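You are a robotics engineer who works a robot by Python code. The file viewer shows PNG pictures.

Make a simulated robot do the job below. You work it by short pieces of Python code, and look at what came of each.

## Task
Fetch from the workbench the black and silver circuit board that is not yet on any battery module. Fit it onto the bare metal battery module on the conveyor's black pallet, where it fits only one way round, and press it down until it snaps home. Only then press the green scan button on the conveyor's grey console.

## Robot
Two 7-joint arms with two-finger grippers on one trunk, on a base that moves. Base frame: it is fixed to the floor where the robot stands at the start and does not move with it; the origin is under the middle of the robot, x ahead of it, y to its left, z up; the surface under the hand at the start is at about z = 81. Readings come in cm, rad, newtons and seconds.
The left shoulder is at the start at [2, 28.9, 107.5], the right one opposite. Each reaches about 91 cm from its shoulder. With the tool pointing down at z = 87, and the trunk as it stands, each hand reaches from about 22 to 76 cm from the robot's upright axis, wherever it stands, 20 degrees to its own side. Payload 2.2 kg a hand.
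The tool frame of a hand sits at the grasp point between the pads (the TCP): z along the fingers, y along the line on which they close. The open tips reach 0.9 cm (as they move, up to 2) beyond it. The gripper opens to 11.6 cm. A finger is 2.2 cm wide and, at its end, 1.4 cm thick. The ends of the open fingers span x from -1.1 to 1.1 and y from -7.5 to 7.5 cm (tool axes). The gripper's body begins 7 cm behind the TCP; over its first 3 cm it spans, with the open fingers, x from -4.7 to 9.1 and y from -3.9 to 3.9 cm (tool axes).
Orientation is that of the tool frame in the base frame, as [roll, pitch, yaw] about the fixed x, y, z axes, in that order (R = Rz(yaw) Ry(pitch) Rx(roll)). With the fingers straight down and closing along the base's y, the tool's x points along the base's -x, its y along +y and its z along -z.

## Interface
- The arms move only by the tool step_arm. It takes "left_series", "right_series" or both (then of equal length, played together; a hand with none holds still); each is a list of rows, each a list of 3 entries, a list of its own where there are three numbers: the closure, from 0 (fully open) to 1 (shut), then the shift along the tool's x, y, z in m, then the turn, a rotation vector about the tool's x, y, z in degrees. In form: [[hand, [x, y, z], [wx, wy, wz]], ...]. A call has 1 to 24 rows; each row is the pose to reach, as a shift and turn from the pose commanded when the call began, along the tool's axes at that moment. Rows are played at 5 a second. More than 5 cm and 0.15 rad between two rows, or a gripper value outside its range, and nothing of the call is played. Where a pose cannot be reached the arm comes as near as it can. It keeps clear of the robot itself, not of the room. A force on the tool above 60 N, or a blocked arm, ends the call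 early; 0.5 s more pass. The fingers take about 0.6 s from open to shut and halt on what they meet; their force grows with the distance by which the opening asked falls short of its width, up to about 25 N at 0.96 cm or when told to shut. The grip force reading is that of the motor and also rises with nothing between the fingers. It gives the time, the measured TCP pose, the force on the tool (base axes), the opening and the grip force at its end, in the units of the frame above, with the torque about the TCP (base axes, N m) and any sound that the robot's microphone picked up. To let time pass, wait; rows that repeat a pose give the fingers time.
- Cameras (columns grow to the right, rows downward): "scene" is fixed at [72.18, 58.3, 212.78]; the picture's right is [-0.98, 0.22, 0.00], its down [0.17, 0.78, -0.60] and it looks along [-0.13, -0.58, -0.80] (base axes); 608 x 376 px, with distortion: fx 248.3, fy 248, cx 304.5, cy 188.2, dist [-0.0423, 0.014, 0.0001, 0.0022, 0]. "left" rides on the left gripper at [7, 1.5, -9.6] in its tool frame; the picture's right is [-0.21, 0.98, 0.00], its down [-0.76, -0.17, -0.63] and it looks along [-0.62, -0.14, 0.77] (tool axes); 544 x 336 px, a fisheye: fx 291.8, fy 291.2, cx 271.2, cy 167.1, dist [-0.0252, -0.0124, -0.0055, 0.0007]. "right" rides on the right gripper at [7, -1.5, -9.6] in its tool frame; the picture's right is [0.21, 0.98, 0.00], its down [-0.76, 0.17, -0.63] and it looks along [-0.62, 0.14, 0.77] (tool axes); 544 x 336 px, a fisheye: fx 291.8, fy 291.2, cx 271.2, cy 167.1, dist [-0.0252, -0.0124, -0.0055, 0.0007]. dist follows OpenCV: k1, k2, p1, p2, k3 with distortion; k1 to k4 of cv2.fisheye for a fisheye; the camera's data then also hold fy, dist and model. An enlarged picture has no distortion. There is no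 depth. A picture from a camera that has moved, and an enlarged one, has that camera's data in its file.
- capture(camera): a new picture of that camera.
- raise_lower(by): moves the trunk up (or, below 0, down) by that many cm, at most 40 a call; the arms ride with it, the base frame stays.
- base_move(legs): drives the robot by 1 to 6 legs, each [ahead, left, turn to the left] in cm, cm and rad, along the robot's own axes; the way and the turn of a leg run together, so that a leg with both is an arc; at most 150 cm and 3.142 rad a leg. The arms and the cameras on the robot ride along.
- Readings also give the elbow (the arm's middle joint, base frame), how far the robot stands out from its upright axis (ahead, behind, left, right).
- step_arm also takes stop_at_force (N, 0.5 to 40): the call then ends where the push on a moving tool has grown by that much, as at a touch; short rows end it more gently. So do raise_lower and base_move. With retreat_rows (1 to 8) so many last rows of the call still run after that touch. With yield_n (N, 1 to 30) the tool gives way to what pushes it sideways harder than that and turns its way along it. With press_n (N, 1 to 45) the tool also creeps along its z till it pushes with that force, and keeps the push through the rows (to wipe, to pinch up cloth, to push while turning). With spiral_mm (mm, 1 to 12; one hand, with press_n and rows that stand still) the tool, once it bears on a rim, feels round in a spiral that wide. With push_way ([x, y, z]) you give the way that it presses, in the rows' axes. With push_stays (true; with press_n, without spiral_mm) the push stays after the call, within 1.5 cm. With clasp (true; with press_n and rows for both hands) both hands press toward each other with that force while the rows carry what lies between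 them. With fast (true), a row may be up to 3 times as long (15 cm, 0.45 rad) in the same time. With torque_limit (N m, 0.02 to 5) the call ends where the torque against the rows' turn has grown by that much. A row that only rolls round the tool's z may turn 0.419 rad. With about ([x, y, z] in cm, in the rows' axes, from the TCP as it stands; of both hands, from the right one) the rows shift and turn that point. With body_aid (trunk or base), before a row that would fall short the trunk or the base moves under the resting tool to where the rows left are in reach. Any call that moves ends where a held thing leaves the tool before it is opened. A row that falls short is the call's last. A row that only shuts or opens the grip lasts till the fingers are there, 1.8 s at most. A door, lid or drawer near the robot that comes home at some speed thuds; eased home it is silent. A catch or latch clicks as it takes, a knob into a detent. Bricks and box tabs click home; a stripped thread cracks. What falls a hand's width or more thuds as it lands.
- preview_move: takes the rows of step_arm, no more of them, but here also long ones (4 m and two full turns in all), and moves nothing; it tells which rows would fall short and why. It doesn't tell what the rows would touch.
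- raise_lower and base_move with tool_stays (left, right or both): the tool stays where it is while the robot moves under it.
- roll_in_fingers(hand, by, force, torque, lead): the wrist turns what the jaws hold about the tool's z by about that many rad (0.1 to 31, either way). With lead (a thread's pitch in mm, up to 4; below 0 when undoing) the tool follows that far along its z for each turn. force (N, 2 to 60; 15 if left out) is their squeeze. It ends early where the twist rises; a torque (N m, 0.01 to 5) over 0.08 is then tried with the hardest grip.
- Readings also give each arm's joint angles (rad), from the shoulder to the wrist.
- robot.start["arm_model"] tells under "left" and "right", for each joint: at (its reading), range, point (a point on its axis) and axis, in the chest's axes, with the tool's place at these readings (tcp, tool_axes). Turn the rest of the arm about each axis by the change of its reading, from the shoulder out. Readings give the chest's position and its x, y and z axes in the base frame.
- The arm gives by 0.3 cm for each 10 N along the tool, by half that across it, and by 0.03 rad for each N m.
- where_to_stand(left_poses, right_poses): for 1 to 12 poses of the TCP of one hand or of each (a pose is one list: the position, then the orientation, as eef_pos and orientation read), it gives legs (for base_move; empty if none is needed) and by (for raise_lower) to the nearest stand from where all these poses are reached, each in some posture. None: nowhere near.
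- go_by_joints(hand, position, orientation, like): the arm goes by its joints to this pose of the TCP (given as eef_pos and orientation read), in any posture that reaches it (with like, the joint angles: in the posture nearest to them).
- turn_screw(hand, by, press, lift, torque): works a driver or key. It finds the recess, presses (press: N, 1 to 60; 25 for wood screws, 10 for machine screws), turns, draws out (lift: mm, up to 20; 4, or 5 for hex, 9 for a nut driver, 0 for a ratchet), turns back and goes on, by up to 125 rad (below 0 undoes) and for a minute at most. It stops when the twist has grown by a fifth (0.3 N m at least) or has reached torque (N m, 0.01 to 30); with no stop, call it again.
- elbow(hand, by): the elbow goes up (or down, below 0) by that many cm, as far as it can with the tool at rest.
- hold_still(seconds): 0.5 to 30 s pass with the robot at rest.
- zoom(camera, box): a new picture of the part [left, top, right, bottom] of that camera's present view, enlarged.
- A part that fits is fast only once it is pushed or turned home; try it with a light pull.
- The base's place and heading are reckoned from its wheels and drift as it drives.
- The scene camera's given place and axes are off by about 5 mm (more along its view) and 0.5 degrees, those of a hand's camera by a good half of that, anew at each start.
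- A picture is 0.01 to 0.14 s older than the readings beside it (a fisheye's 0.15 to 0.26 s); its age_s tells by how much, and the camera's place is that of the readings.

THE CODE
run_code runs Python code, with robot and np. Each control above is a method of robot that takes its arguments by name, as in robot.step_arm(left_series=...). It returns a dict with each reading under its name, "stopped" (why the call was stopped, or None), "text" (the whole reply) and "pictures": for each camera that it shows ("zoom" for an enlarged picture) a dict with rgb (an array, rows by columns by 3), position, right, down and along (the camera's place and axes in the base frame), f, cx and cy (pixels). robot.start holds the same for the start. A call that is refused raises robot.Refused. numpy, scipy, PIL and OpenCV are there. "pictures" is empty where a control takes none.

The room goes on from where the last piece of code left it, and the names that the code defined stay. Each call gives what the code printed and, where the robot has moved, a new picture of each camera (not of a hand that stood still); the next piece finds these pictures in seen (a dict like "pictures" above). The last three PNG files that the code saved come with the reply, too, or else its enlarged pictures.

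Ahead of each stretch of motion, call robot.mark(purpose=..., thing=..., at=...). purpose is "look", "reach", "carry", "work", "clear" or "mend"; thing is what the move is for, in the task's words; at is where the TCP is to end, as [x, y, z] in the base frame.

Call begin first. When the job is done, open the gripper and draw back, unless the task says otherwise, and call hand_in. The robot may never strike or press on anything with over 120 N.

Request:
begin()

```text
The code runs in /workdir/runs/start0.
time_s: 0.0
left_eef_pos: [46.79, 7.19, 119.08]
left_orientation: [3.14, 0.0, -3.141]
left_wrist_force: [-1.0, 0.7, -0.8]
left_ft_torque: [0.04, 0.01, -0.03]
left_grip_width: 11.45
left_grip_force: 0.0
left_joint angles: [2.801, -0.11, 0.483, 1.323, -0.065, -1.464, 0.499]
left_elbow: [16.52, 23.29, 140.55]
right_eef_pos: [48.56, -39.47, 125.69]
right_orientation: [3.139, -0.002, -3.141]
right_wrist_force: [-0.3, 0.1, 0.3]
right_ft_torque: [0.01, 0.02, 0.02]
right_grip_width: 11.43
right_grip_force: 0.1
right_joint angles: [2.838, 0.038, -0.26, 1.197, 0.044, -1.639, -0.257]
right_elbow: [15.9, -30.99, 141.2]
trunk travel left (down, up): [-21.8, 27.2]
robot x, y, heading: [0.12, 0.01, 0.003]
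stands out: [53.2, 27.5, 35.0, 47.1]
chest position: [0.33, -0.24, 107.51]
chest axes: [[1.0, 0.0, -0.0035], [0.0, 1.0, 0.0015], [0.0035, -0.0015, 1.0]]
at 0 s; pictures: scene, right, left
```

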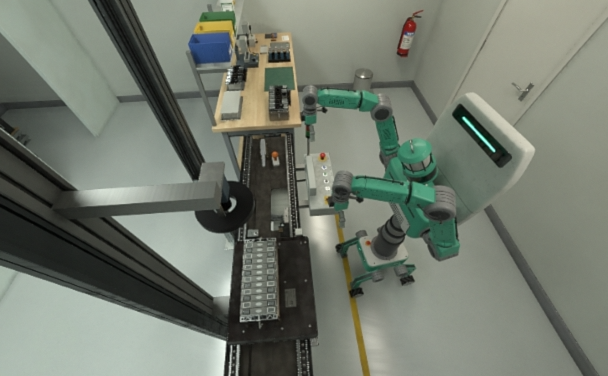

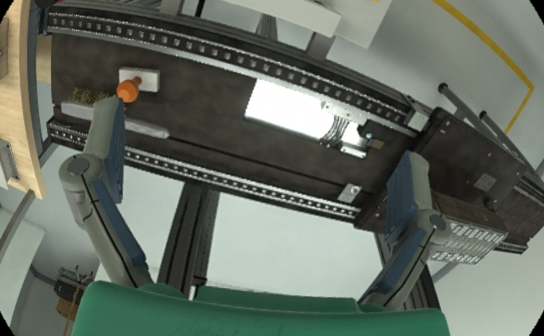

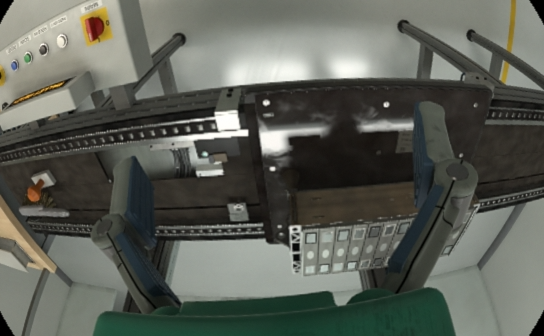

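```python
print(robot.start.keys())
for k,v in robot.start['pictures'].items(): print(k,{a:b for a,b in v.items() if a!='rgb'})
r1=robot.zoom(camera='scene',box=[200,20,320,140])
r2=robot.zoom(camera='scene',box=[220,225,330,345])
r3=robot.zoom(camera='scene',box=[280,140,360,220])
print(r1['text'])
print({a:b for a,b in r1['pictures']['zoom'].items() if a!='rgb'})
print(robot.start['arm_model'])
```

```text
dict_keys(['stopped', 'text', 'time_s', 'left_eef_pos', 'left_orientation', 'left_wrist_force', 'left_ft_torque', 'left_grip_width', 'left_grip_force', 'left_joint angles', 'left_elbow', 'right_eef_pos', 'right_orientation', 'right_wrist_force', 'right_ft_torque', 'right_grip_width', 'right_grip_force', 'right_joint angles', 'right_elbow', 'trunk travel left (down, up)', 'robot x, y, heading', 'stands out', 'chest position', 'chest axes', 'pictures', 'arm_model'])
scene {'position': array([ 72.18,  58.3 , 212.78]), 'right': array([-0.9763,  0.2162,  0.    ]), 'down': array([ 0.1735,  0.7835, -0.5967]), 'along': array([-0.129 , -0.5825, -0.8025]), 'f': 248.3, 'cx': 304.5, 'cy': 188.2, 'fy': 248.0, 'dist': array([-0.0423,  0.014 ,  0.0001,  0.0022,  0.    ]), 'model': 'radial', 'age_s': 0.091}
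right {'position': array([ 41.56, -41.13, 135.34]), 'right': array([-2.140e-01,  9.768e-01, -4.000e-04]), 'down': array([0.7565, 0.166 , 0.6326]), 'along': array([ 0.6179,  0.1352, -0.7745]), 'f': 291.8, 'cx': 271.2, 'cy': 167.1, 'fy': 291.2, 'dist': array([-0.0252, -0.0124, -0.0055,  0.0007]), 'model': 'fisheye', 'age_s': 0.187}
left {'position': array([ 39.79,   8.82, 128.72]), 'right': array([ 2.133e-01,  9.770e-01, -1.000e-04]), 'down': array([ 0.7575, -0.1654,  0.6315]), 'along': array([ 0.6171, -0.1348, -0.7753]), 'f': 291.8, 'cx': 271.2, 'cy': 167.1, 'fy': 291.2, 'dist': array([-0.0252, -0.0124, -0.0055,  0.0007]), 'model': 'fisheye', 'age_s': 0.189}
3.04 times; it has an f, cx and cy of its own
{'position': array([ 72.18,  58.3 , 212.78]), 'right': array([-0.9763,  0.2162,  0.    ]), 'down': array([ 0.1735,  0.7835, -0.5967]), 'along': array([-0.129 , -0.5825, -0.8025]), 'f': 754.6, 'cx': 443.6, 'cy': 524.4, 'age_s': 0.091}
{'left': {'at': [2.80143, -0.11065, 0.48433, 1.32383, -0.06458, -1.46381, 0.49882], 'range': [[-1.15192, 2.96706], [-0.40143, 2.56563], [-2.56563, 2.56563], [0.03491, 2.51327], [-2.86234, 2.86234], [-2.00713, 2.00713], [-3.00197, 3.00197]], 'point': [[1.63, 21.72, 0.08], [1.63, 29.02, 0.07], [5.21, 27.83, 10.31], [16.14, 23.6, 33.15], [25.91, 18.51, 35.18], [45.87, 7.64, 32.88], [45.9, 7.63, 27.38]], 'axis': [[0.0, -1.0, 0.0015], [-0.9438, 0.0005, 0.3305], [-0.3284, 0.109, -0.9382], [0.4717, 0.8795, -0.0629], [-0.8738, 0.4759, 0.1006], [-0.4784, -0.8781, -0.0013], [-0.0061, 0.0019, 1.0]], 'slides': [False, False, False, False, False, False, False], 'tcp': [46.0, 7.6, 12.12], 'tool_axes': [[-1.0, 0.0001, -0.0061], [0.0001, 1.0, -0.0019], [0.0061, -0.0019, -1.0]]}, 'right': {'at': [2.83738, 0.03752, -0.26075, 1.19677, 0.04294, -1.63852, -0.25709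], 'range': [[-1.15192, 2.96706], [-0.40143, 2.56563], [-2.56563, 2.56563], [0.03491, 2.51327], [-2.86234, 2.86234], [-2.00713, 2.00713], [-3.00197, 3.00197]], 'point': [[1.63, -21.4, 0.14], [1.63, -28.7, 0.15], [4.86, -29.09, 10.58], [15.28, -30.82, 33.97], [25.46, -33.35, 37.88], [47.5, -39.14, 39.57], [47.53, -39.16, 34.07]], 'axis': [[0.0, -1.0, 0.0015], [0.9551, -0.0005, -0.2963], [0.2961, -0.0361, 0.9545], [0.257, 0.9654, -0.0432], [0.9645, -0.2535, 0.0739], [-0.2542, -0.9672, 0.0004], [0.006, -0.002, -1.0]], 'slides': [False, False, False, False, False, False, False], 'tcp': [47.62, -39.19, 18.81], 'tool_axes': [[-1.0, 0.0, -0.006], [0.0, 1.0, -0.002], [0.006, -0.002, -1.0]]}}
at 0 s; pictures: 002_zoom.png, 003_zoom.png, 004_zoom.png
```

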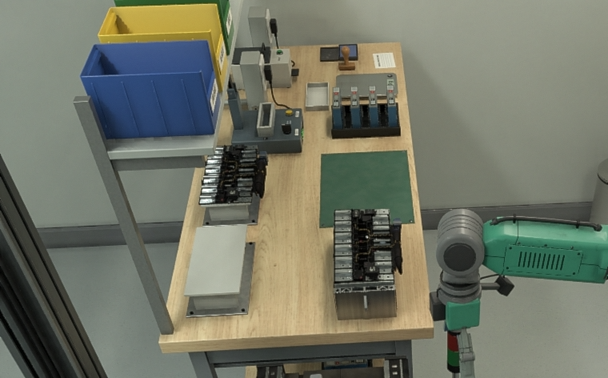

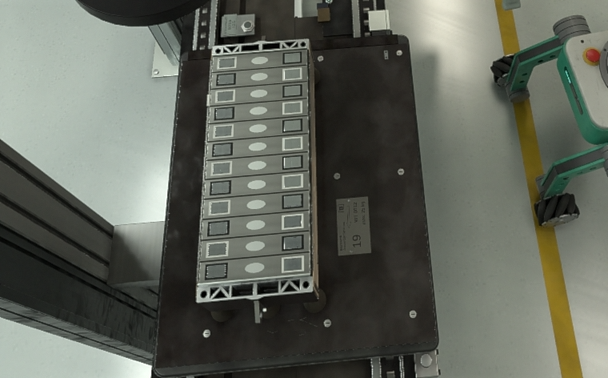

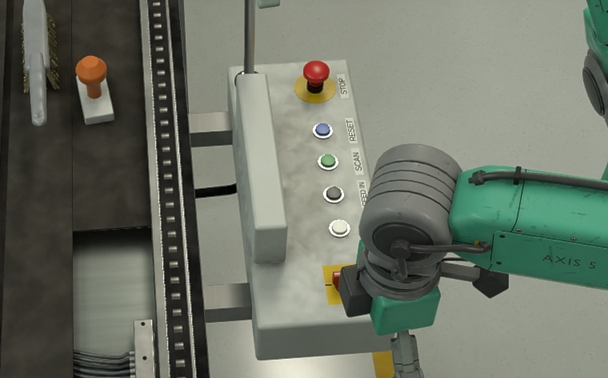

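```python
r1=robot.zoom(camera='scene',box=[215,58,260,98])
r2=robot.zoom(camera='scene',box=[258,80,303,125])
r3=robot.zoom(camera='scene',box=[230,232,290,272])
for r in (r1,r2,r3): print(r['text'],{a:b for a,b in r['pictures']['zoom'].items() if a in('f','cx','cy')})
```

```text
9.08 times; it has an f, cx and cy of its own {'f': 2254.5, 'cx': 922.3, 'cy': 1203.8}
8.22 times; it has an f, cx and cy of its own {'f': 2039.8, 'cx': 503.4, 'cy': 898.9}
9.27 times; it has an f, cx and cy of its own {'f': 2301.1, 'cx': 720.5, 'cy': -407.4}
at 0 s; pictures: 005_zoom.png, 006_zoom.png, 007_zoom.png
```

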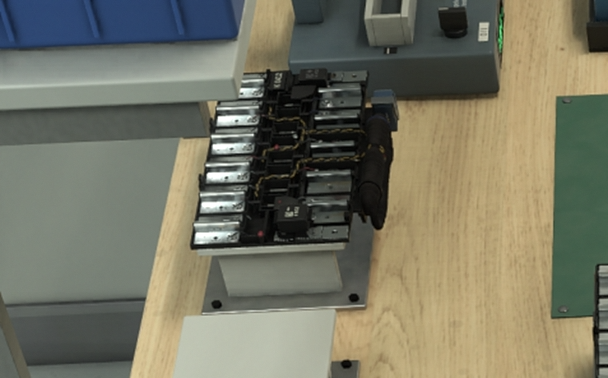

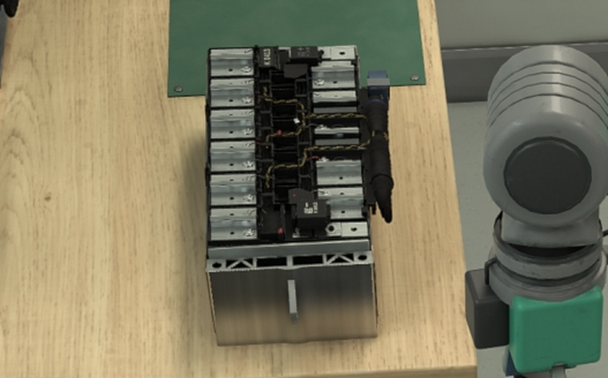

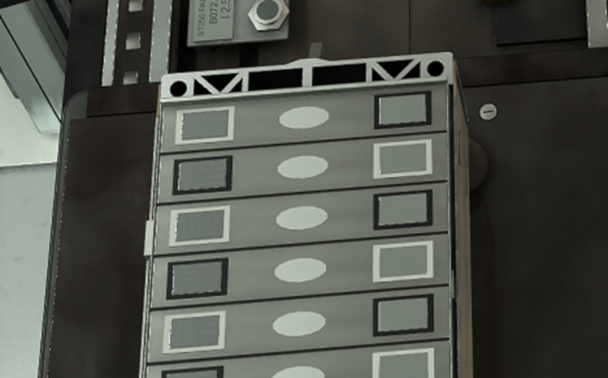

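```python
import cv2
from PIL import Image
from scipy.spatial.transform import Rotation as Rot
def ray(p,u,v):
    f=p['f'];fy=p.get('fy',f)
    if 'dist' in p and p.get('dist') is not None:
        K=np.array([[f,0,p['cx']],[0,fy,p['cy']],[0,0,1.]])
        pt=np.array([[[u,v]]],float)
        if p.get('model')=='fisheye': x,y=cv2.fisheye.undistortPoints(pt,K,np.array(p['dist'],float))[0,0]
        else: x,y=cv2.undistortPoints(pt,K,np.array(p['dist'],float))[0,0]
    else:
        x=(u-p['cx'])/f;y=(v-p['cy'])/fy
    d=np.array(p['along'])+x*np.array(p['right'])+y*np.array(p['down'])
    return np.array(p['position'],float),d/np.linalg.norm(d)
def atz(p,u,v,z):
    o,d=ray(p,u,v);return o+d*(z-o[2])/d[2]
def proj(p,X):
    X=np.atleast_2d(np.array(X,float))-np.array(p['position'])
    C=np.stack([X@np.array(p['right']),X@np.array(p['down']),X@np.array(p['along'])],1)
    f=p['f'];fy=p.get('fy',f)
    K=np.array([[f,0,p['cx']],[0,fy,p['cy']],[0,0,1.]])
    if p.get('dist') is not None:
        if p.get('model')=='fisheye': return cv2.fisheye.projectPoints(C.reshape(-1,1,3),np.zeros(3),np.zeros(3),K,np.array(p['dist'],float))[0].reshape(-1,2)
        return cv2.projectPoints(C,np.zeros(3),np.zeros(3),K,np.array(p['dist'],float))[0].reshape(-1,2)
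    return np.stack([f*C[:,0]/C[:,2]+p['cx'],fy*C[:,1]/C[:,2]+p['cy']],1)
def tri(*obs):
    A=np.zeros((3,3));b=np.zeros(3);rs=[]
    for p,u,v in obs:
        o,d=ray(p,u,v);M=np.eye(3)-np.outer(d,d);A+=M;b+=M@o;rs.append((o,d))
    X=np.linalg.solve(A,b)
    return X,[float(np.linalg.norm(np.cross(X-o,d))) for o,d in rs]
np.set_printoptions(precision=3,suppress=True)
Z={}
def zoom(name,cam,box):
    r=robot.zoom(camera=cam,box=box);Z[name]=r['pictures']['zoom'];return Z[name]
Z['free0']=r1['pictures']['zoom'];Z['ref0']=r2['pictures']['zoom'];Z['mod0a']=r3['pictures']['zoom']
S0=robot.start['pictures']
zoom('mod0b','scene',[230,262,290,302]);zoom('mod0c','scene',[230,292,290,332])
zoom('Lmod0','left',[280,180,440,290])
```

```text
at 0 s; pictures: 008_zoom.png, 009_zoom.png, 010_zoom.png
```

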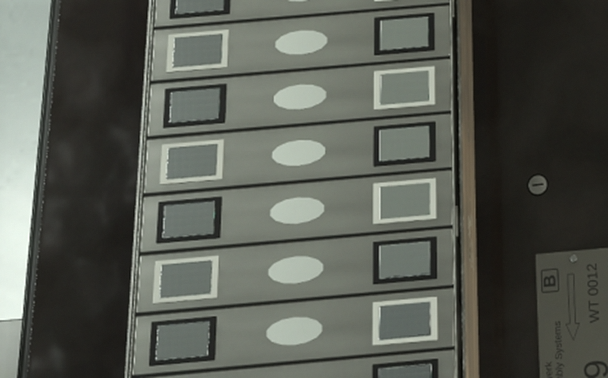

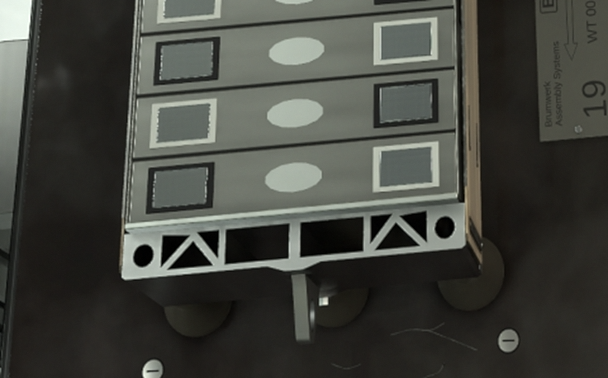

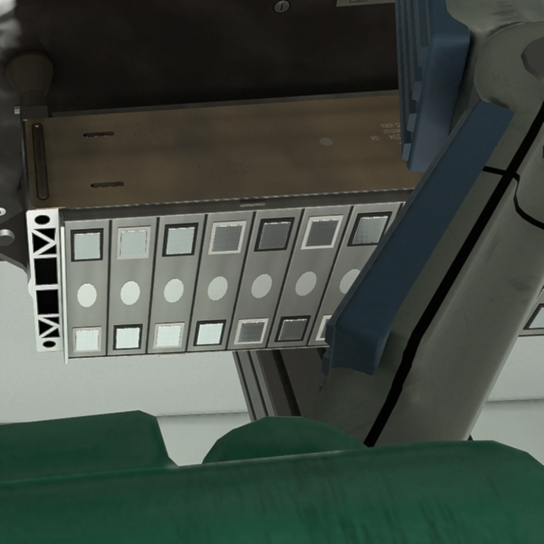

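```python
print(tri((Z['mod0a'],436,68),(Z['Lmod0'],42,219)))
print(tri((Z['mod0a'],178,89),(Z['Lmod0'],49,344)))
print(tri((Z['mod0a'],304,117),(Z['Lmod0'],86,295)))
print(tri((Z['mod0a'],300,270),(Z['Lmod0'],217,289)))
print(tri((Z['mod0b'],538,186),(Z['Lmod0'],281,6)))
zoom('Lcons','left',[0,0,140,120]); zoom('Rmod0','right',[400,170,520,280]); zoom('Rbench0','right',[0,100,80,220])
```

```text
(array([ 75.417,   4.514, 100.586]), [0.39814211503670177, 0.3981421150366978])
(array([ 88.795,   2.764, 100.435]), [0.45055147270309576, 0.45055147270309087])
(array([ 82.446,   6.041, 101.178]), [0.40113289002924774, 0.40113289002923147])
(array([ 83.526,  13.951, 101.127]), [0.3204859498392562, 0.3204859498392771])
(array([73.786, 21.673, 87.213]), [0.14658738124368945, 0.14658738124368575])
at 0 s; pictures: 011_zoom.png, 012_zoom.png, 013_zoom.png
```

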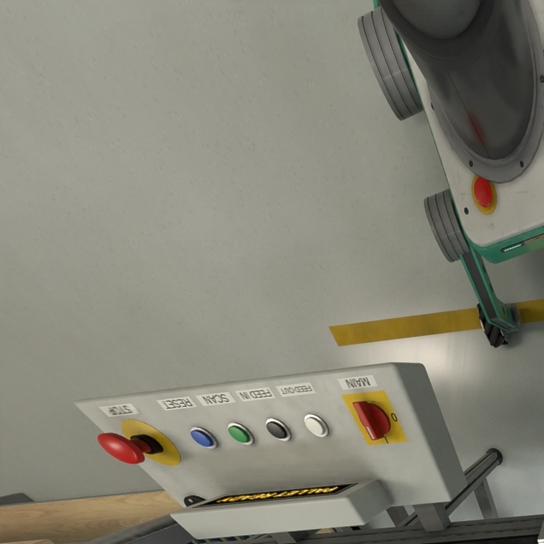

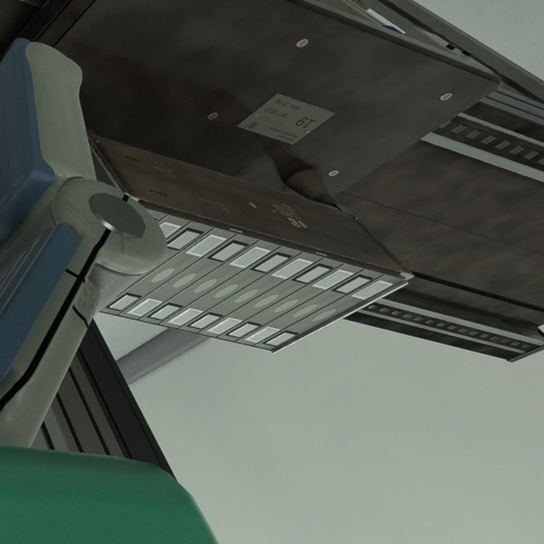

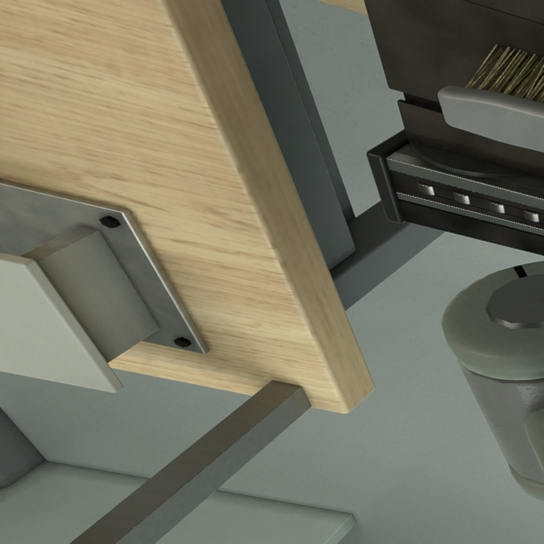

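```python
zoom('bench0','scene',[205,80,265,140]); zoom('cons0','scene',[295,140,355,200]); zoom('shelf0','scene',[170,0,290,100])
```

```text
at 0 s; pictures: 014_zoom.png, 015_zoom.png, 016_zoom.png
```

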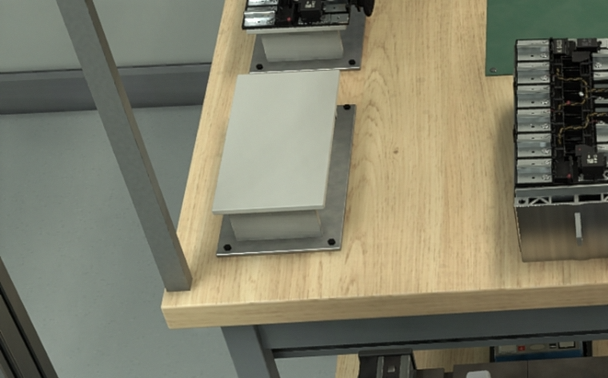

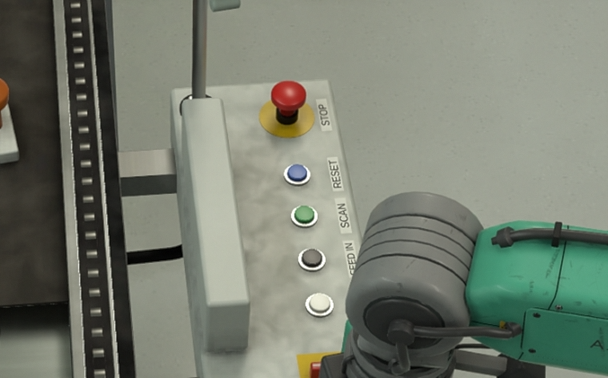

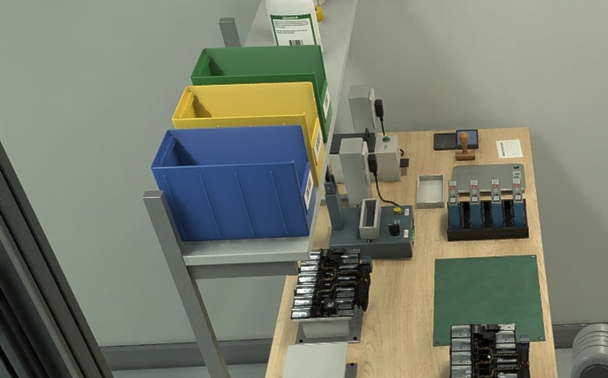

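```python
print('screw near',tri((Z['bench0'],331,242),(Z['Rbench0'],110,221)))
print('screw far',tri((Z['bench0'],227,247),(Z['Rbench0'],182,342)))
print('stand top near',tri((Z['bench0'],325,205),(Z['Rbench0'],26,260)))
print('stand top far',tri((Z['bench0'],213,209),(Z['Rbench0'],115,392)))
print('bench corner',tri((Z['bench0'],162,306),(Z['Rbench0'],348,412)))
print('green',tri((Z['cons0'],304,213),(Z['Lcons'],238,433)))
print('blue',tri((Z['cons0'],297,171),(Z['Lcons'],202,437)))
print('black',tri((Z['cons0'],312,257),(Z['Lcons'],277,429)))
print('white',tri((Z['cons0'],320,302),(Z['Lcons'],315,425)))
print('stop',tri((Z['cons0'],289,92),(Z['Lcons'],119,449)))
for z in (96,98,100):
    print(z,[atz(Z['free0'],u,v,z) for u,v in [(192,248),(349,241),(368,71),(240,73)]])
for z in (100,102,104):
    print(z,[atz(Z['ref0'],u,v,z) for u,v in [(208,245),(370,240),(357,45),(209,48)]])
print([atz(Z['mod0a'],u,v,101) for u,v in [(178,89),(436,68)]],[atz(Z['mod0c'],u,v,101) for u,v in [(143,255),(444,226)]])
```

```text
screw near (array([  88.154, -110.122,   88.311]), [0.6912532035570653, 0.6912532035571077])
screw far (array([ 101.248, -111.991,   88.253]), [0.7337275022258952, 0.733727502225818])
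stand top near (array([  87.778, -110.088,   93.806]), [0.7781627594895228, 0.7781627594895568])
stand top far (array([ 101.493, -112.016,   93.975]), [0.8033262545837013, 0.8033262545837152])
bench corner (array([ 109.583, -103.219,   87.243]), [0.7921961575026306, 0.7921961575026308])
green (array([ 35.367, -45.01 ,  81.953]), [0.7597746797173348, 0.7597746797173475])
blue (array([ 34.482, -51.476,  81.463]), [0.8394131215080815, 0.8394131215080894])
black (array([ 36.269, -38.381,  82.52 ]), [0.7882704003255416, 0.7882704003255526])
white (array([ 37.201, -31.693,  83.513]), [0.754007205876708, 0.7540072058767064])
stop (array([ 33.386, -60.27 ,  85.037]), [0.8811085288603299, 0.8811085288603431])
96 [array([  96.342, -150.958,   96.   ]), array([  81.812, -148.975,   96.   ]), array([  77.723, -180.829,   96.   ]), array([  90.616, -183.265,   96.   ])]
98 [array([  95.928, -147.375,   98.   ]), array([  81.647, -145.425,   98.   ]), array([  77.628, -176.734,   98.   ]), array([  90.301, -179.128,   98.   ])]
100 [array([  95.514, -143.791,  100.   ]), array([  81.482, -141.875,  100.   ]), array([  77.533, -172.638,  100.   ]), array([  89.985, -174.991,  100.   ])]
100 [array([  64.203, -101.303,  100.   ]), array([ 49.764, -98.866, 100.   ]), array([  45.335, -130.651,  100.   ]), array([  59.861, -133.312,  100.   ])]
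102 [array([ 64.344, -98.473, 102.   ]), array([ 50.161, -96.079, 102.   ]), array([  45.811, -127.3  ,  102.   ]), array([  60.08 , -129.914,  102.   ])]
104 [array([ 64.486, -95.643, 104.   ]), array([ 50.559, -93.291, 104.   ]), array([  46.287, -123.949,  104.   ]), array([  60.298, -126.516,  104.   ])]
[array([ 88.817,   2.549, 101.   ]), array([ 75.507,   4.285, 101.   ])] [array([ 93.34 ,  36.565, 101.   ]), array([ 80.105,  38.311, 101.   ])]
at 0 s; pictures: none, as the robot has not moved
```

```python
th=np.radians(-7.6);A_=np.array([np.cos(th),np.sin(th),0]);L_=np.array([-np.sin(th),np.cos(th),0]);U_=np.array([0,0,1.])
RM=np.stack([A_,L_,U_],1)
def room(X): return np.array(X)@RM
def base(x): return RM@np.array(x,float)
def atl(p,u,v,l):
    o,d=ray(p,u,v);t=(l-o@L_)/(d@L_);return room(o+t*d)
def ata(p,u,v,a):
    o,d=ray(p,u,v);t=(a-o@A_)/(d@A_);return room(o+t*d)
print('post base',room(atz(Z['bench0'],166,290,87.5)),room(atz(Z['bench0'],191,290,87.5)))
for l in (-90,-92):
  print(l,'post top',atl(Z['shelf0'],153,195,l),'shelf',atl(Z['shelf0'],185,256,l),atl(Z['shelf0'],309,252,l),atl(Z['shelf0'],309,260,l),atl(Z['shelf0'],298,275,l))
print('bench front',room(atz(Z['ref0'],478,372,87.5)),room(atz(Z['shelf0'],529,128,87.5)))
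for z in (125,130,135): print(z,room(atz(Z['shelf0'],309,252,z)),room(atz(Z['shelf0'],357,0,z)))
print('free',[room(atz(Z['free0'],u,v,95)) for u,v in [(192,248),(349,241),(368,71),(240,73)]])
print('ref',[room(atz(Z['ref0'],u,v,101)) for u,v in [(208,245),(370,240),(357,45),(209,48)]])
zoom('ref1','scene',[266,84,294,102]);zoom('ref2','scene',[266,97,294,115]);zoom('free1','scene',[222,65,252,86])
```

```text
post base [122.447 -91.833  87.5  ] [119.301 -91.564  87.5  ]
-90 post top [120.124 -90.    145.138] shelf [118.525 -90.    135.061] [ 97.481 -90.    134.844] [ 97.816 -90.    133.456] [100.359 -90.    130.885]
-92 post top [120.84  -92.    144.279] shelf [119.22  -92.    134.073] [ 97.909 -92.    133.853] [ 98.248 -92.    132.447] [100.823 -92.    129.844]
bench front [ 53.    -87.639  87.5  ] [  52.546 -262.323   87.5  ]
125 [ 101.73  -109.872  125.   ] [ 101.691 -257.09   125.   ]
130 [ 99.572 -99.778 130.   ] [  99.535 -238.611  130.   ]
135 [ 97.413 -89.684 135.   ] [  97.379 -220.132  135.   ]
free [array([ 115.903, -138.639,   95.   ]), array([ 101.112, -138.594,   95.   ]), array([ 101.274, -170.985,   95.   ]), array([ 114.488, -171.7  ,   95.   ])]
ref [array([ 76.92, -90.51, 101.  ]), array([ 62.415, -90.008, 101.   ]), array([  62.231, -121.815,  101.   ]), array([  76.85 , -122.526,  101.   ])]
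at 0 s; pictures: 017_zoom.png, 018_zoom.png, 019_zoom.png
```

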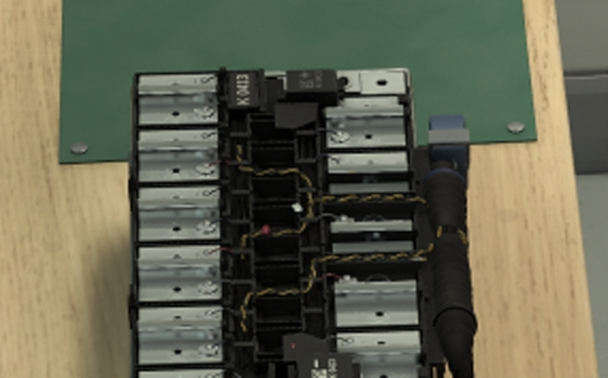

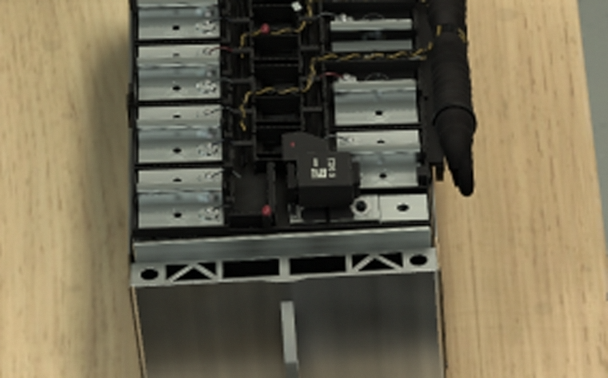

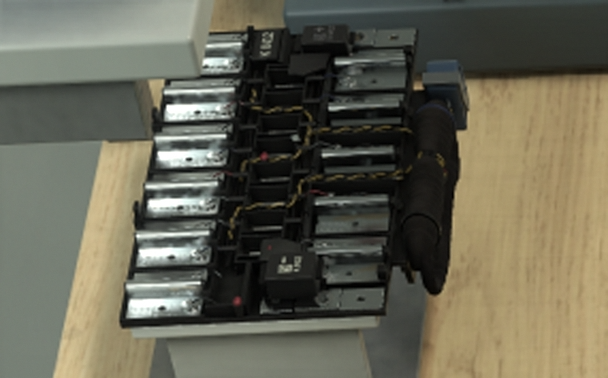

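```python
zoom('Rmod1','right',[435,200,495,250]);zoom('Lmod1','left',[340,195,420,245]);zoom('modtab','scene',[236,245,260,270])
```

```text
at 0 s; pictures: 020_zoom.png, 021_zoom.png, 022_zoom.png
```

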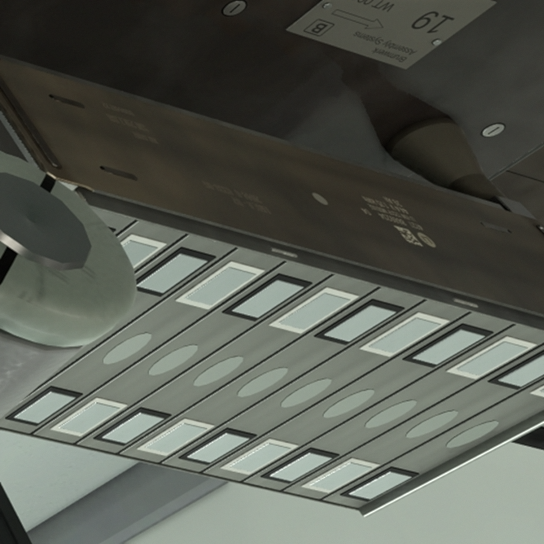

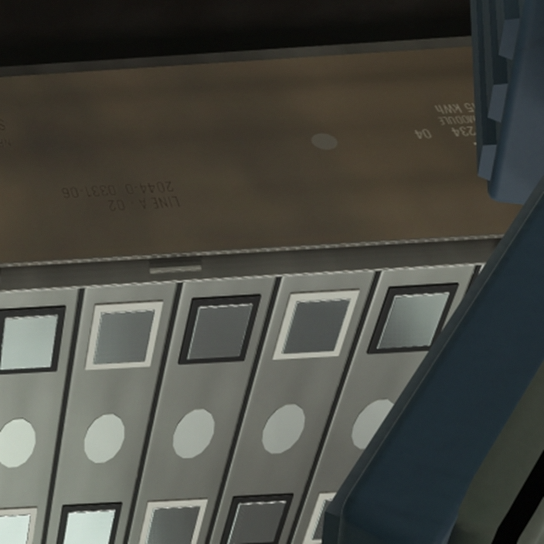

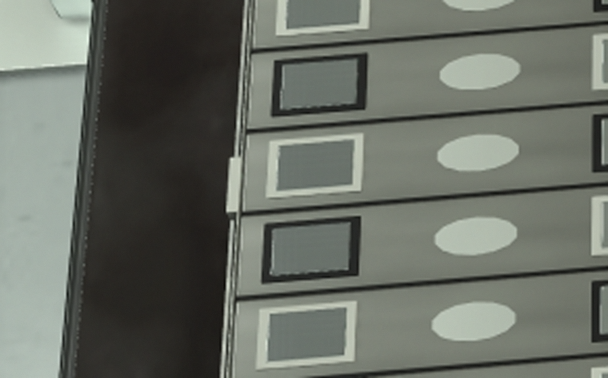

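```python
zoom('base0','scene',[325,205,435,305]);zoom('lamp0','scene',[275,95,345,175]);zoom('room0','scene',[230,20,430,160])
```

```text
at 0 s; pictures: 023_zoom.png, 024_zoom.png, 025_zoom.png
```

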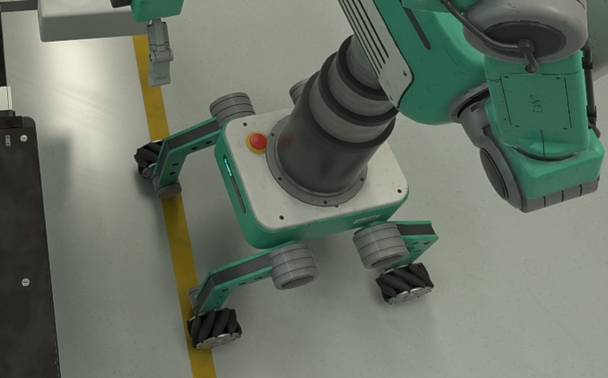

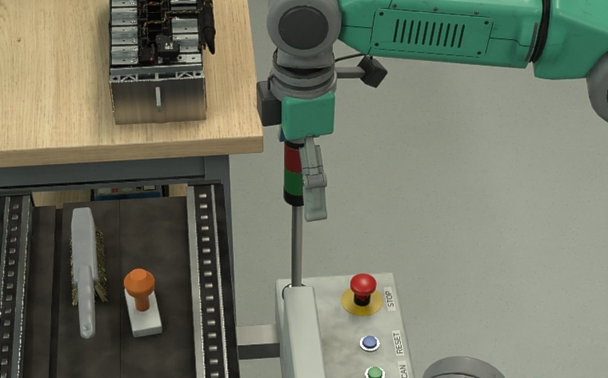

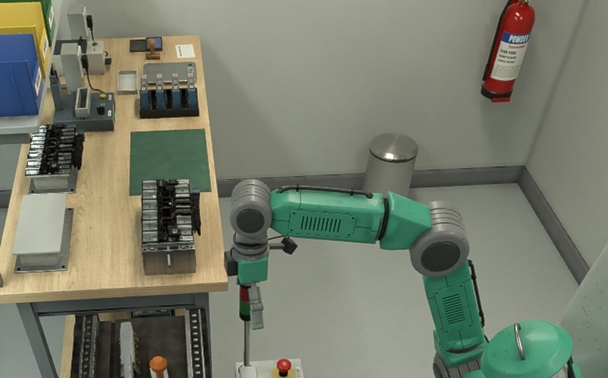

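```python
holes=[room(atz(Z['mod0a'],u,v,100.6)) for u,v in [(178,89),(436,68)]]+[room(atz(Z['mod0c'],u,v,100.6)) for u,v in [(143,255),(444,226)]]
mc=np.mean(holes,0);print('holes',holes,mc)
print('far tab',room(atz(Z['modtab'],234,185,100.6))-mc)
print('near tab',room(atz(Z['mod0b'],457,221,100.6))-mc, room(atz(Z['mod0b'],453,0,100.6))-mc)
print('L near tab',ata(Z['Lmod1'],176,269,mc[0]-7.5)-mc,'R',ata(Z['Rmod1'],284,252,mc[0]-7.5)-mc,ata(Z['Rmod1'],466,302,mc[0]-7.5)-mc)
cs=[room(atz(Z['ref0'],u,v,100.5)) for u,v in [(208,245),(370,240),(357,45),(209,48)]];rc=np.mean(cs,0);print('ref centre',rc)
print('ref clips',room(atz(Z['ref1'],132,185,100.3))-rc,room(atz(Z['ref1'],130,300,100.3))-rc, room(atz(Z['ref2'],440,168,100.3))-rc)
print('ref holes',[room(atz(Z['ref2'],u,v,98)) for u,v in [(150,274),(418,260)]],'ref bottom',room(atz(Z['ref0'],218,345,87.5)),room(atz(Z['ref0'],377,336,87.5)))
print('wheels',[atz(Z['base0'],u,v,6) for u,v in [(215,328),(405,283),(150,160)]])
print('console',[room(atz(Z['cons0'],u,v,z)) for u,v,z in [(329,81,80),(171,90,84),(200,102,84)]])
print('lamp',atl(Z['lamp0'],294,205,-58),atl(Z['lamp0'],293,140,-58))
print('wall',room(atz(Z['room0'],220,196,0)),room(atz(Z['room0'],520,182,0)),'bin',room(atz(Z['room0'],392,148,35)))
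print('bench leg',atl(Z['room0'],203,300,-92),atl(Z['lamp0'],218,170,-92))
print('mat',[room(atz(Z['room0'],u,v,87.5)) for u,v in [(131,133),(205,129),(211,191),(130,195)]])
```

```text
holes [array([ 87.785,  14.083, 100.6  ]), array([ 74.314,  14.043, 100.6  ]), array([ 87.77 ,  48.522, 100.6  ]), array([ 74.372,  48.502, 100.6  ])] [ 81.06   31.288 100.6  ]
far tab [ 7.737 -9.246  0.   ]
near tab [-7.488  4.99   0.   ] [-7.471 -5.757  0.   ]
L near tab [-7.5   -4.878 -0.05 ] R [-7.5   -6.089  0.021] [-7.5    4.42  -0.049]
ref centre [  69.63  -106.991  100.5  ]
ref clips [ 7.504 -6.151 -0.2  ] [ 7.592  4.052 -0.2  ] [-7.779 11.196 -0.2  ]
ref holes [array([ 76.456, -91.653,  98.   ]), array([ 63.253, -91.65 ,  98.   ])] ref bottom [ 77.53  -93.744  87.5  ] [ 62.274 -93.798  87.5  ]
wheels [array([21.033, 18.3  ,  6.   ]), array([-22.754,  18.437,   6.   ]), array([ 23.293, -20.897,   6.   ])]
console [array([ 34.382, -62.309,  80.   ]), array([ 53.535, -58.52 ,  84.   ]), array([ 50.4  , -56.347,  84.   ])]
lamp [ 50.895 -58.     99.486] [ 51.155 -58.    111.073]
wall [  44.154 -273.449    0.   ] [-132.522 -272.873    0.   ] bin [ -44.834 -253.598   35.   ]
bench leg [ 60.653 -92.     78.074] [ 60.833 -92.     77.854]
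mat [array([  82.695, -177.789,   87.5  ]), array([  54.775, -178.382,   87.5  ]), array([  55.094, -136.565,   87.5  ]), array([  82.582, -136.503,   87.5  ])]
at 0 s; pictures: none, as the robot has not moved
```

```python
from scipy.optimize import least_squares
AM=robot.start['arm_model']
def fk(hand,q):
    m=AM[hand];P=np.array(m['point'],float);Ax=np.array(m['axis'],float);t=np.array(m['tcp'],float);R=np.array(m['tool_axes'],float).T
    for i in range(7):
        Ri=Rot.from_rotvec(Ax[i]/np.linalg.norm(Ax[i])*(q[i]-m['at'][i])).as_matrix();c=P[i].copy()
        P[i+1:]=(P[i+1:]-c)@Ri.T+c;Ax[i+1:]=Ax[i+1:]@Ri.T;t=Ri@(t-c)+c;R=Ri@R
    return t,R,P
def Rdown(az):  # tool pointing down, tool x at room azimuth az (deg)
    x=np.cos(np.radians(az))*A_+np.sin(np.radians(az))*L_;z=-U_;return np.stack([x,np.cross(z,x),z],1)
def eul(R): return Rot.from_matrix(R).as_euler('xyz')
print(robot.where_to_stand(left_poses=[list(base([108,-156,96]))+list(eul(Rdown(270)))])['text'])
print('ring',atl(S0['scene'],224,207,31.3),atl(S0['scene'],253,205,31.3),ata(S0['scene'],224,207,81))
print('console +l end',room(atz(S0['scene'],336,208,81)),room(atz(S0['scene'],310,210,84)))
print('pallet',room(atz(S0['scene'],308,237,87)),room(atz(S0['scene'],317,337,87)))
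def simleg(p,h,leg,n=8):
    out=[]
    for t in np.linspace(0,1,n+1)[1:]:
        w=leg[2]*t
        M=np.eye(2)*t if abs(leg[2])<1e-6 else np.array([[np.sin(w),-(1-np.cos(w))],[1-np.cos(w),np.sin(w)]])/leg[2]
        R=np.array([[np.cos(h),-np.sin(h)],[np.sin(h),np.cos(h)]])
        out.append((p+R@M@np.array(leg[:2]),h+w))
    return out
def mkleg(p,h,p2,h2):
    w=h2-h;R=np.array([[np.cos(h),-np.sin(h)],[np.sin(h),np.cos(h)]])
    M=np.eye(2) if abs(w)<1e-6 else np.array([[np.sin(w),-(1-np.cos(w))],[1-np.cos(w),np.sin(w)]])/w
    v=np.linalg.solve(R@M,np.array(p2)-np.array(p));return [float(v[0]),float(v[1]),float(w)]
H=th+np.radians(-60)
p0=np.array([.12,.01]);p1=base([-3,-25,0])[:2];p2=base([18,-162,0])[:2]
legs=[mkleg(p0,.003,p1,H),mkleg(p1,H,p2,H)];print(legs)
for p,h in simleg(p0,.003,legs[0])+simleg(p1,H,legs[1],5):
    R=np.array([[np.cos(h),-np.sin(h)],[np.sin(h),np.cos(h)]])
    print([room(np.r_[p+R@np.array(v),0])[:2].round(0) for v in ([0,0],[46.8,7.2],[48.6,-39.5],[2,35])])
zoom('ring','scene',[150,150,290,250])
```

```text
legs: [[15.0, -120.0, 0.0], [0.0, 0.0, -1.571]]
by: 10.0
ring [ 81.785  31.3   158.338] [ 74.246  31.3   158.325] [ 81.     32.876 160.72 ]
console +l end [ 37.211 -13.235  81.   ] [ 53.762 -11.332  84.   ]
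pallet [56.817  7.775 87.   ] [57.438 56.119 87.   ]
[[8.715215015604334, -25.292271461447193, -1.1828425743481665], [129.1454803184681, -50.3134665205268, 0.0]]
[array([ 1., -3.]), array([48.,  4.]), array([ 50., -43.]), array([ 4., 32.])]
[array([ 2., -6.]), array([50., -7.]), array([ 44., -53.]), array([10., 28.])]
[array([  3., -10.]), array([ 49., -17.]), array([ 37., -62.]), array([15., 23.])]
[array([  2., -13.]), array([ 48., -27.]), array([ 29., -70.]), array([20., 18.])]
[array([  2., -16.]), array([ 44., -37.]), array([ 19., -76.]), array([23., 11.])]
[array([  1., -19.]), array([ 40., -46.]), array([  9., -81.]), array([26.,  5.])]
[array([ -1., -22.]), array([ 34., -54.]), array([ -2., -85.]), array([28., -2.])]
[array([ -3., -25.]), array([ 27., -62.]), array([-13., -87.]), array([28., -9.])]
[array([  1., -52.]), array([ 31., -89.]), array([  -9., -114.]), array([ 33., -37.])]
[array([  5., -80.]), array([  35., -117.]), array([  -5., -142.]), array([ 37., -64.])]
[array([  10., -107.]), array([  39., -144.]), array([  -0., -169.]), array([ 41., -91.])]
[array([  14., -135.]), array([  43., -172.]), array([   4., -196.]), array([  45., -119.])]
[array([  18., -162.]), array([  48., -199.]), array([   8., -224.]), array([  49., -146.])]
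at 0 s; pictures: scene, 027_zoom.png
```

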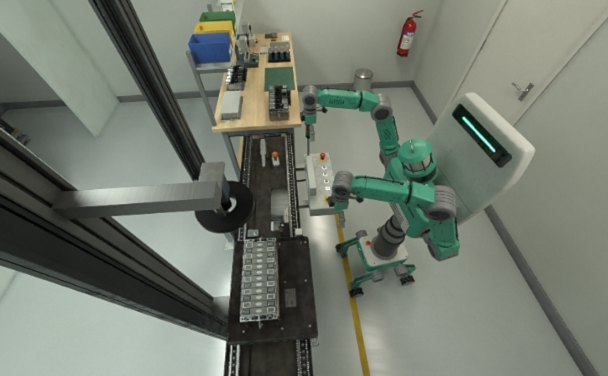

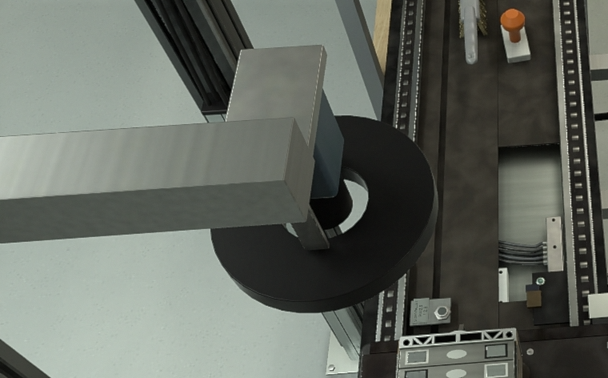

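```python
robot.mark(purpose='reach',thing='circuit board on the workbench stand',at=[float(v) for v in base([108,-156,96])])
r=robot.base_move(legs=legs);print(r['text'])
print(room(r['left_eef_pos']),room(r['chest position']))
```

```text
time_s: 10.3
left_eef_pos: [13.71, -206.74, 119.16]
left_orientation: [3.14, -0.001, 1.929]
left_wrist_force: [0.4, 0.5, -0.5]
left_ft_torque: [-0.01, -0.01, 0.02]
left_grip_width: 11.45
left_grip_force: 0.0
left_joint angles: [2.801, -0.112, 0.483, 1.323, -0.065, -1.466, 0.499]
left_elbow: [18.36, -172.94, 140.67]
right_eef_pos: [-29.6, -224.71, 125.63]
right_orientation: [-3.141, -0.002, 1.927]
right_wrist_force: [0.5, 0.4, 0.0]
right_ft_torque: [0.01, 0.03, 0.02]
right_grip_width: 11.43
right_grip_force: 0.1
right_joint angles: [2.836, 0.038, -0.26, 1.196, 0.044, -1.641, -0.257]
right_elbow: [-32.85, -191.48, 141.32]
trunk travel left (down, up): [-21.8, 27.2]
robot x, y, heading: [-9.33, -165.08, -1.217]
stands out: [53.3, 31.0, 35.0, 47.1]
chest position: [-9.32, -165.81, 107.38]
chest axes: [[0.3491, -0.9371, -0.0034], [0.9371, 0.3491, 0.0016], [-0.0003, -0.0037, 1.0]]
[  40.932 -203.111  119.16 ] [  12.691 -165.586  107.38 ]
at 10 s; pictures: scene, right, left
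```

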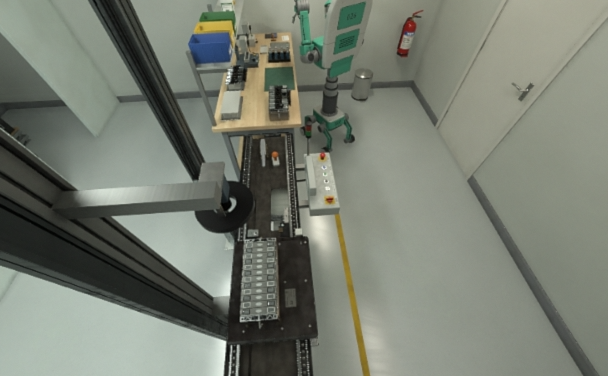

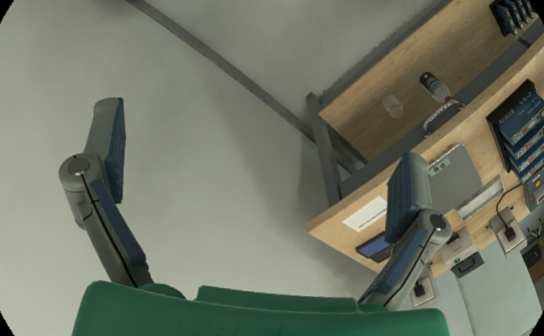

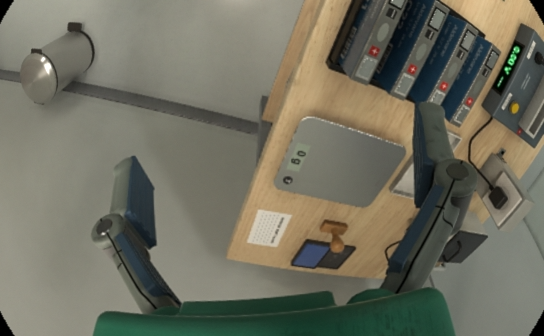

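```python
S1=dict(seen);st=r
print('L edge',[room(atz(S1['left'],u,v,87.5)) for u,v in [(227,258),(258,165),(290,85),(324,0),(300,269),(385,279)]])
print('R edge',[room(atz(S1['right'],u,v,87.5)) for u,v in [(307,232),(380,272)]])
zoom('lamp1','scene',[280,105,350,175]);zoom('cons1','scene',[295,150,355,220]);zoom('rob1','scene',[250,0,390,150])
```

```text
L edge [array([  45.184, -260.543,   87.5  ]), array([  45.655, -228.485,   87.5  ]), array([  46.538, -212.077,   87.5  ]), array([  47.161, -197.963,   87.5  ]), array([  65.233, -260.731,   87.5  ]), array([  95.013, -262.76 ,   87.5  ])]
R edge [array([  42.805, -261.553,   87.5  ]), array([  80.691, -262.219,   87.5  ])]
at 10 s; pictures: 031_zoom.png, 032_zoom.png, 033_zoom.png
```

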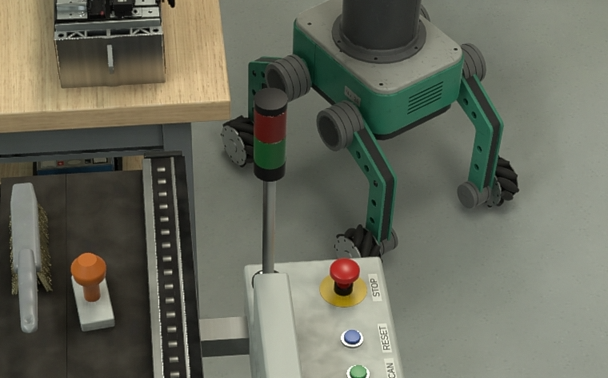

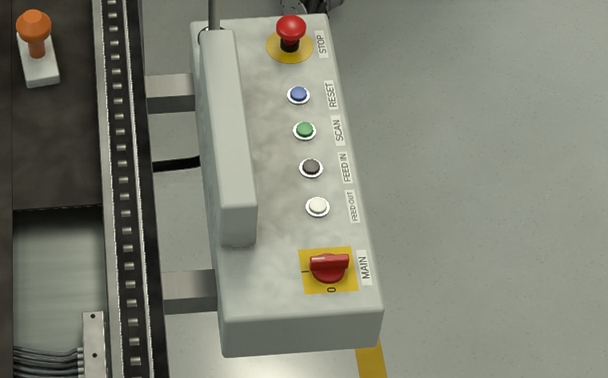

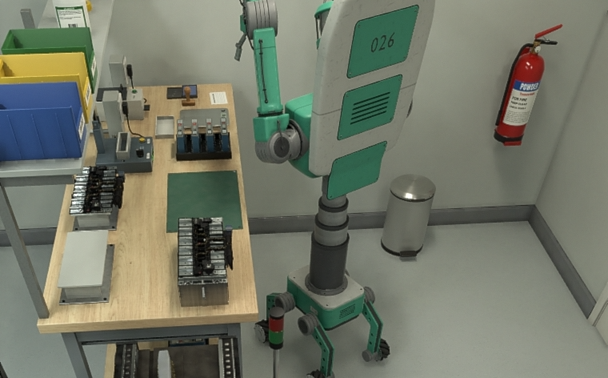

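```python
print('lamp top',atl(Z['lamp1'],270,97,-58))
def setroom(deg):
    global th,A_,L_,RM
    th=np.radians(deg);A_=np.array([np.cos(th),np.sin(th),0]);L_=np.array([-np.sin(th),np.cos(th),0]);RM=np.stack([A_,L_,U_],1)
setroom(-9.4)
def pose(r,h='left'): return np.array(r[h+'_eef_pos'],float),Rot.from_euler('xyz',r[h+'_orientation']).as_matrix()
def row(p0,R0,p,R,g): return [float(g),[float(v) for v in R0.T@(p-p0)/100],[float(v) for v in np.degrees(Rot.from_matrix(R0.T@R).as_rotvec())]]
def ease(n,r=0.3):
    t=(np.arange(n)+.5)/n;v=np.minimum(1,np.minimum(t,1-t)/r);return np.cumsum(v)/v.sum()
def path(p0,R0,p1,R1,g0,g1=None,n=None,ctrl=None,step=3.5,rstep=0.13):
    g1=g0 if g1 is None else g1
    rv=Rot.from_matrix(R1@R0.T).as_rotvec()
    c=(p0+p1)/2 if ctrl is None else ctrl
    if n is None: n=int(max(3,np.ceil(max((np.linalg.norm(c-p0)+np.linalg.norm(p1-c))/step,np.linalg.norm(rv)/rstep)/0.7)))
    return [row(p0,R0,(1-s)**2*p0+2*s*(1-s)*c+s*s*p1,Rot.from_rotvec(rv*s).as_matrix()@R0,g0+(g1-g0)*s) for s in ease(n)]
ax=room(np.r_[st['robot x, y, heading'][:2],0]);print(ax)
p,R=pose(st);print(room(p)-ax)
W1=base(ax+[63,7,110]);RW1=Rdown(215)
rows=path(p,R,W1,RW1,0,ctrl=base(ax+[42,-3,118]));print(len(rows))
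pv=robot.preview_move(left_series=rows);print(pv['text'])
pv=robot.preview_move(left_series=[row(p,R,W1,RW1,0),row(p,R,base(ax+[91,7,101]),Rdown(270),0),row(p,R,base(ax+[91,7,96]),Rdown(270),0)]);print(pv['text'])
```

```text
lamp top [ 50.507 -58.    112.3  ]
[  17.757 -164.387    0.   ]
[ 29.535 -37.338 119.16 ]
25
Traceback (most recent call last):
  File "code14", line 21, in <module>
    pv=robot.preview_move(left_series=rows);print(pv['text'])
Refused: the rows must be a list of 1 to 24 entries
at 10 s; pictures: none, as the robot has not moved
```

```python
rows=path(p,R,W1,RW1,0,ctrl=base(ax+[42,-3,118]),n=20)
pv=robot.preview_move(left_series=rows);print(pv['text'])
pv=robot.preview_move(left_series=[row(p,R,W1,RW1,0),row(p,R,base(ax+[91,7,101]),Rdown(270),0),row(p,R,base(ax+[91,7,96]),Rdown(270),0)]);print(pv['text']);print(pv.keys())
```

```text
left hand would fall short: row 13, 14, 15, 16, 17, 18, 19, 20 (row 13: joint 1, 6 at its end (1 is at the shoulder); short by 3.1 cm and 0.087 rad; another posture of the arm reaches the last pose; with body_aid the robot looks for a place from which the rows are in reach)
left hand would fall short: row 1, 2, 3 (row 1: joint 1, 6 at its end (1 is at the shoulder); short by 13.1 cm and 0.384 rad; another posture of the arm reaches the last pose; with body_aid the robot looks for a place from which the rows are in reach)
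dict_keys(['stopped', 'text', 'left hand would fall short', 'pictures'])
at 10 s; pictures: scene
```

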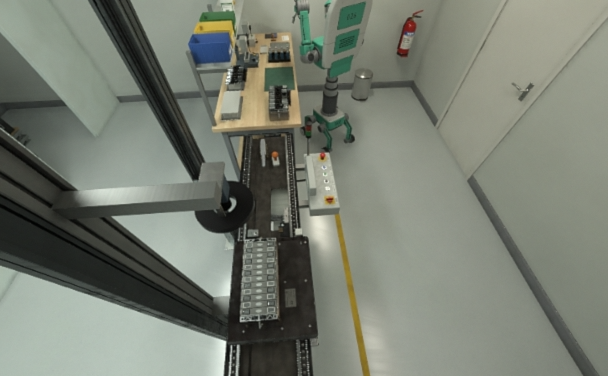

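```python
def chest(r): return np.array(r['chest position'],float),np.array(r['chest axes'],float)
cp,CA=chest(st)
t,Rr,P=fk('left',st['left_joint angles'])
print(cp+CA.T@t, st['left_eef_pos'], cp+CA.T@P[3], st['left_elbow'])
def ik_all(hand,p,R,cp,CA,q0,sws=range(-150,151,15)):
    pc=CA@(p-cp);Rc=CA@R;out=[]
    lo,hi=np.array(AM[hand]['range']).T
    S=np.array(AM[hand]['point'][1]);Wp=pc-20.76*Rc[:,2];d=Wp-S;D=np.linalg.norm(d);d/=D
    up=U_-d*d[2];up/=np.linalg.norm(up);sd=np.cross(up,d)
    for sw in sws:
        e=np.cos(np.radians(sw))*up+np.sin(np.radians(sw))*sd
        def res(q):
            t,Rr,P=fk(hand,q);v=P[3]-S;v=v-d*(v@d);v/=np.linalg.norm(v)+1e-9
            return np.r_[t-pc,20*Rot.from_matrix(Rr@Rc.T).as_rotvec(),5*(v-e)]
        s=least_squares(res,np.clip(q0,lo+1e-3,hi-1e-3),bounds=(lo,hi),max_nfev=40)
        if s.cost<0.01: out.append((sw,s.x.round(2),(room(cp+CA.T@fk(hand,s.x)[2][3])-ax).round(0)))
    return D,out
for tgt,az in [([63,7,110],215),([72,7,106],225),([91,7,101],270)]:
    D,o=ik_all('left',base(ax+tgt),Rdown(az),cp,CA,np.array(st['left_joint angles']),sws=range(-120,121,30));print(tgt,D)
    for x in o: print('  ',*x)
```

```text
[  13.892 -206.296  119.334] [13.71, -206.74, 119.16] [  18.383 -172.847  140.499] [18.36, -172.94, 140.67]
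[63, 7, 110] 43.93425998868316
   -90 [ 1.89 -0.1  -2.01  1.97  1.08 -1.85 -0.36] [ 43. -18. 120.]
   -60 [ 2.3  -0.2  -1.63  1.97  0.83 -1.48 -0.1 ] [ 36. -13. 132.]
   -30 [ 2.72 -0.14 -1.24  1.97  0.48 -1.2   0.27] [ 32.  -2. 140.]
[72, 7, 106] 50.05023902766394
   -90 [ 1.83  0.07 -1.89  1.74  1.25 -1.81 -0.05] [ 48. -15. 118.]
   -60 [ 2.21  0.01 -1.54  1.74  0.94 -1.44  0.14] [ 44. -11. 129.]
   -30 [ 2.59  0.09 -1.2   1.74  0.53 -1.17  0.45] [ 41.  -2. 138.]
   0 [ 2.93  0.28 -0.91  1.74  0.   -1.06  0.9 ] [ 41.  10. 141.]
[91, 7, 101] 66.6487009737769
   -120 [ 1.58  0.63 -2.14  0.82  1.97 -1.98  1.25] [ 60.  -0. 109.]
   -90 [ 1.8   0.55 -1.78  0.82  1.48 -1.77  1.21] [ 59.  -2. 115.]
   -60 [ 2.04  0.55 -1.42  0.82  1.01 -1.56  1.28] [ 58.   0. 120.]
   -30 [ 2.26  0.61 -1.06  0.82  0.52 -1.41  1.44] [ 57.   4. 124.]
   0 [ 2.46  0.74 -0.7   0.82  0.   -1.36  1.65] [ 58.  10. 126.]
   30 [ 2.6   0.91 -0.32  0.82 -0.51 -1.41  1.86] [ 58.  15. 124.]
   60 [ 2.64  1.11  0.14  0.82 -1.01 -1.56  2.02] [ 60.  19. 120.]
   90 [ 2.37  1.29  0.87  0.82 -1.48 -1.77  2.09] [ 61.  21. 115.]
   120 [ 1.61  1.31  2.09  0.82 -1.96 -1.98  2.06] [ 62.  19. 110.]
at 10 s; pictures: none, as the robot has not moved
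```

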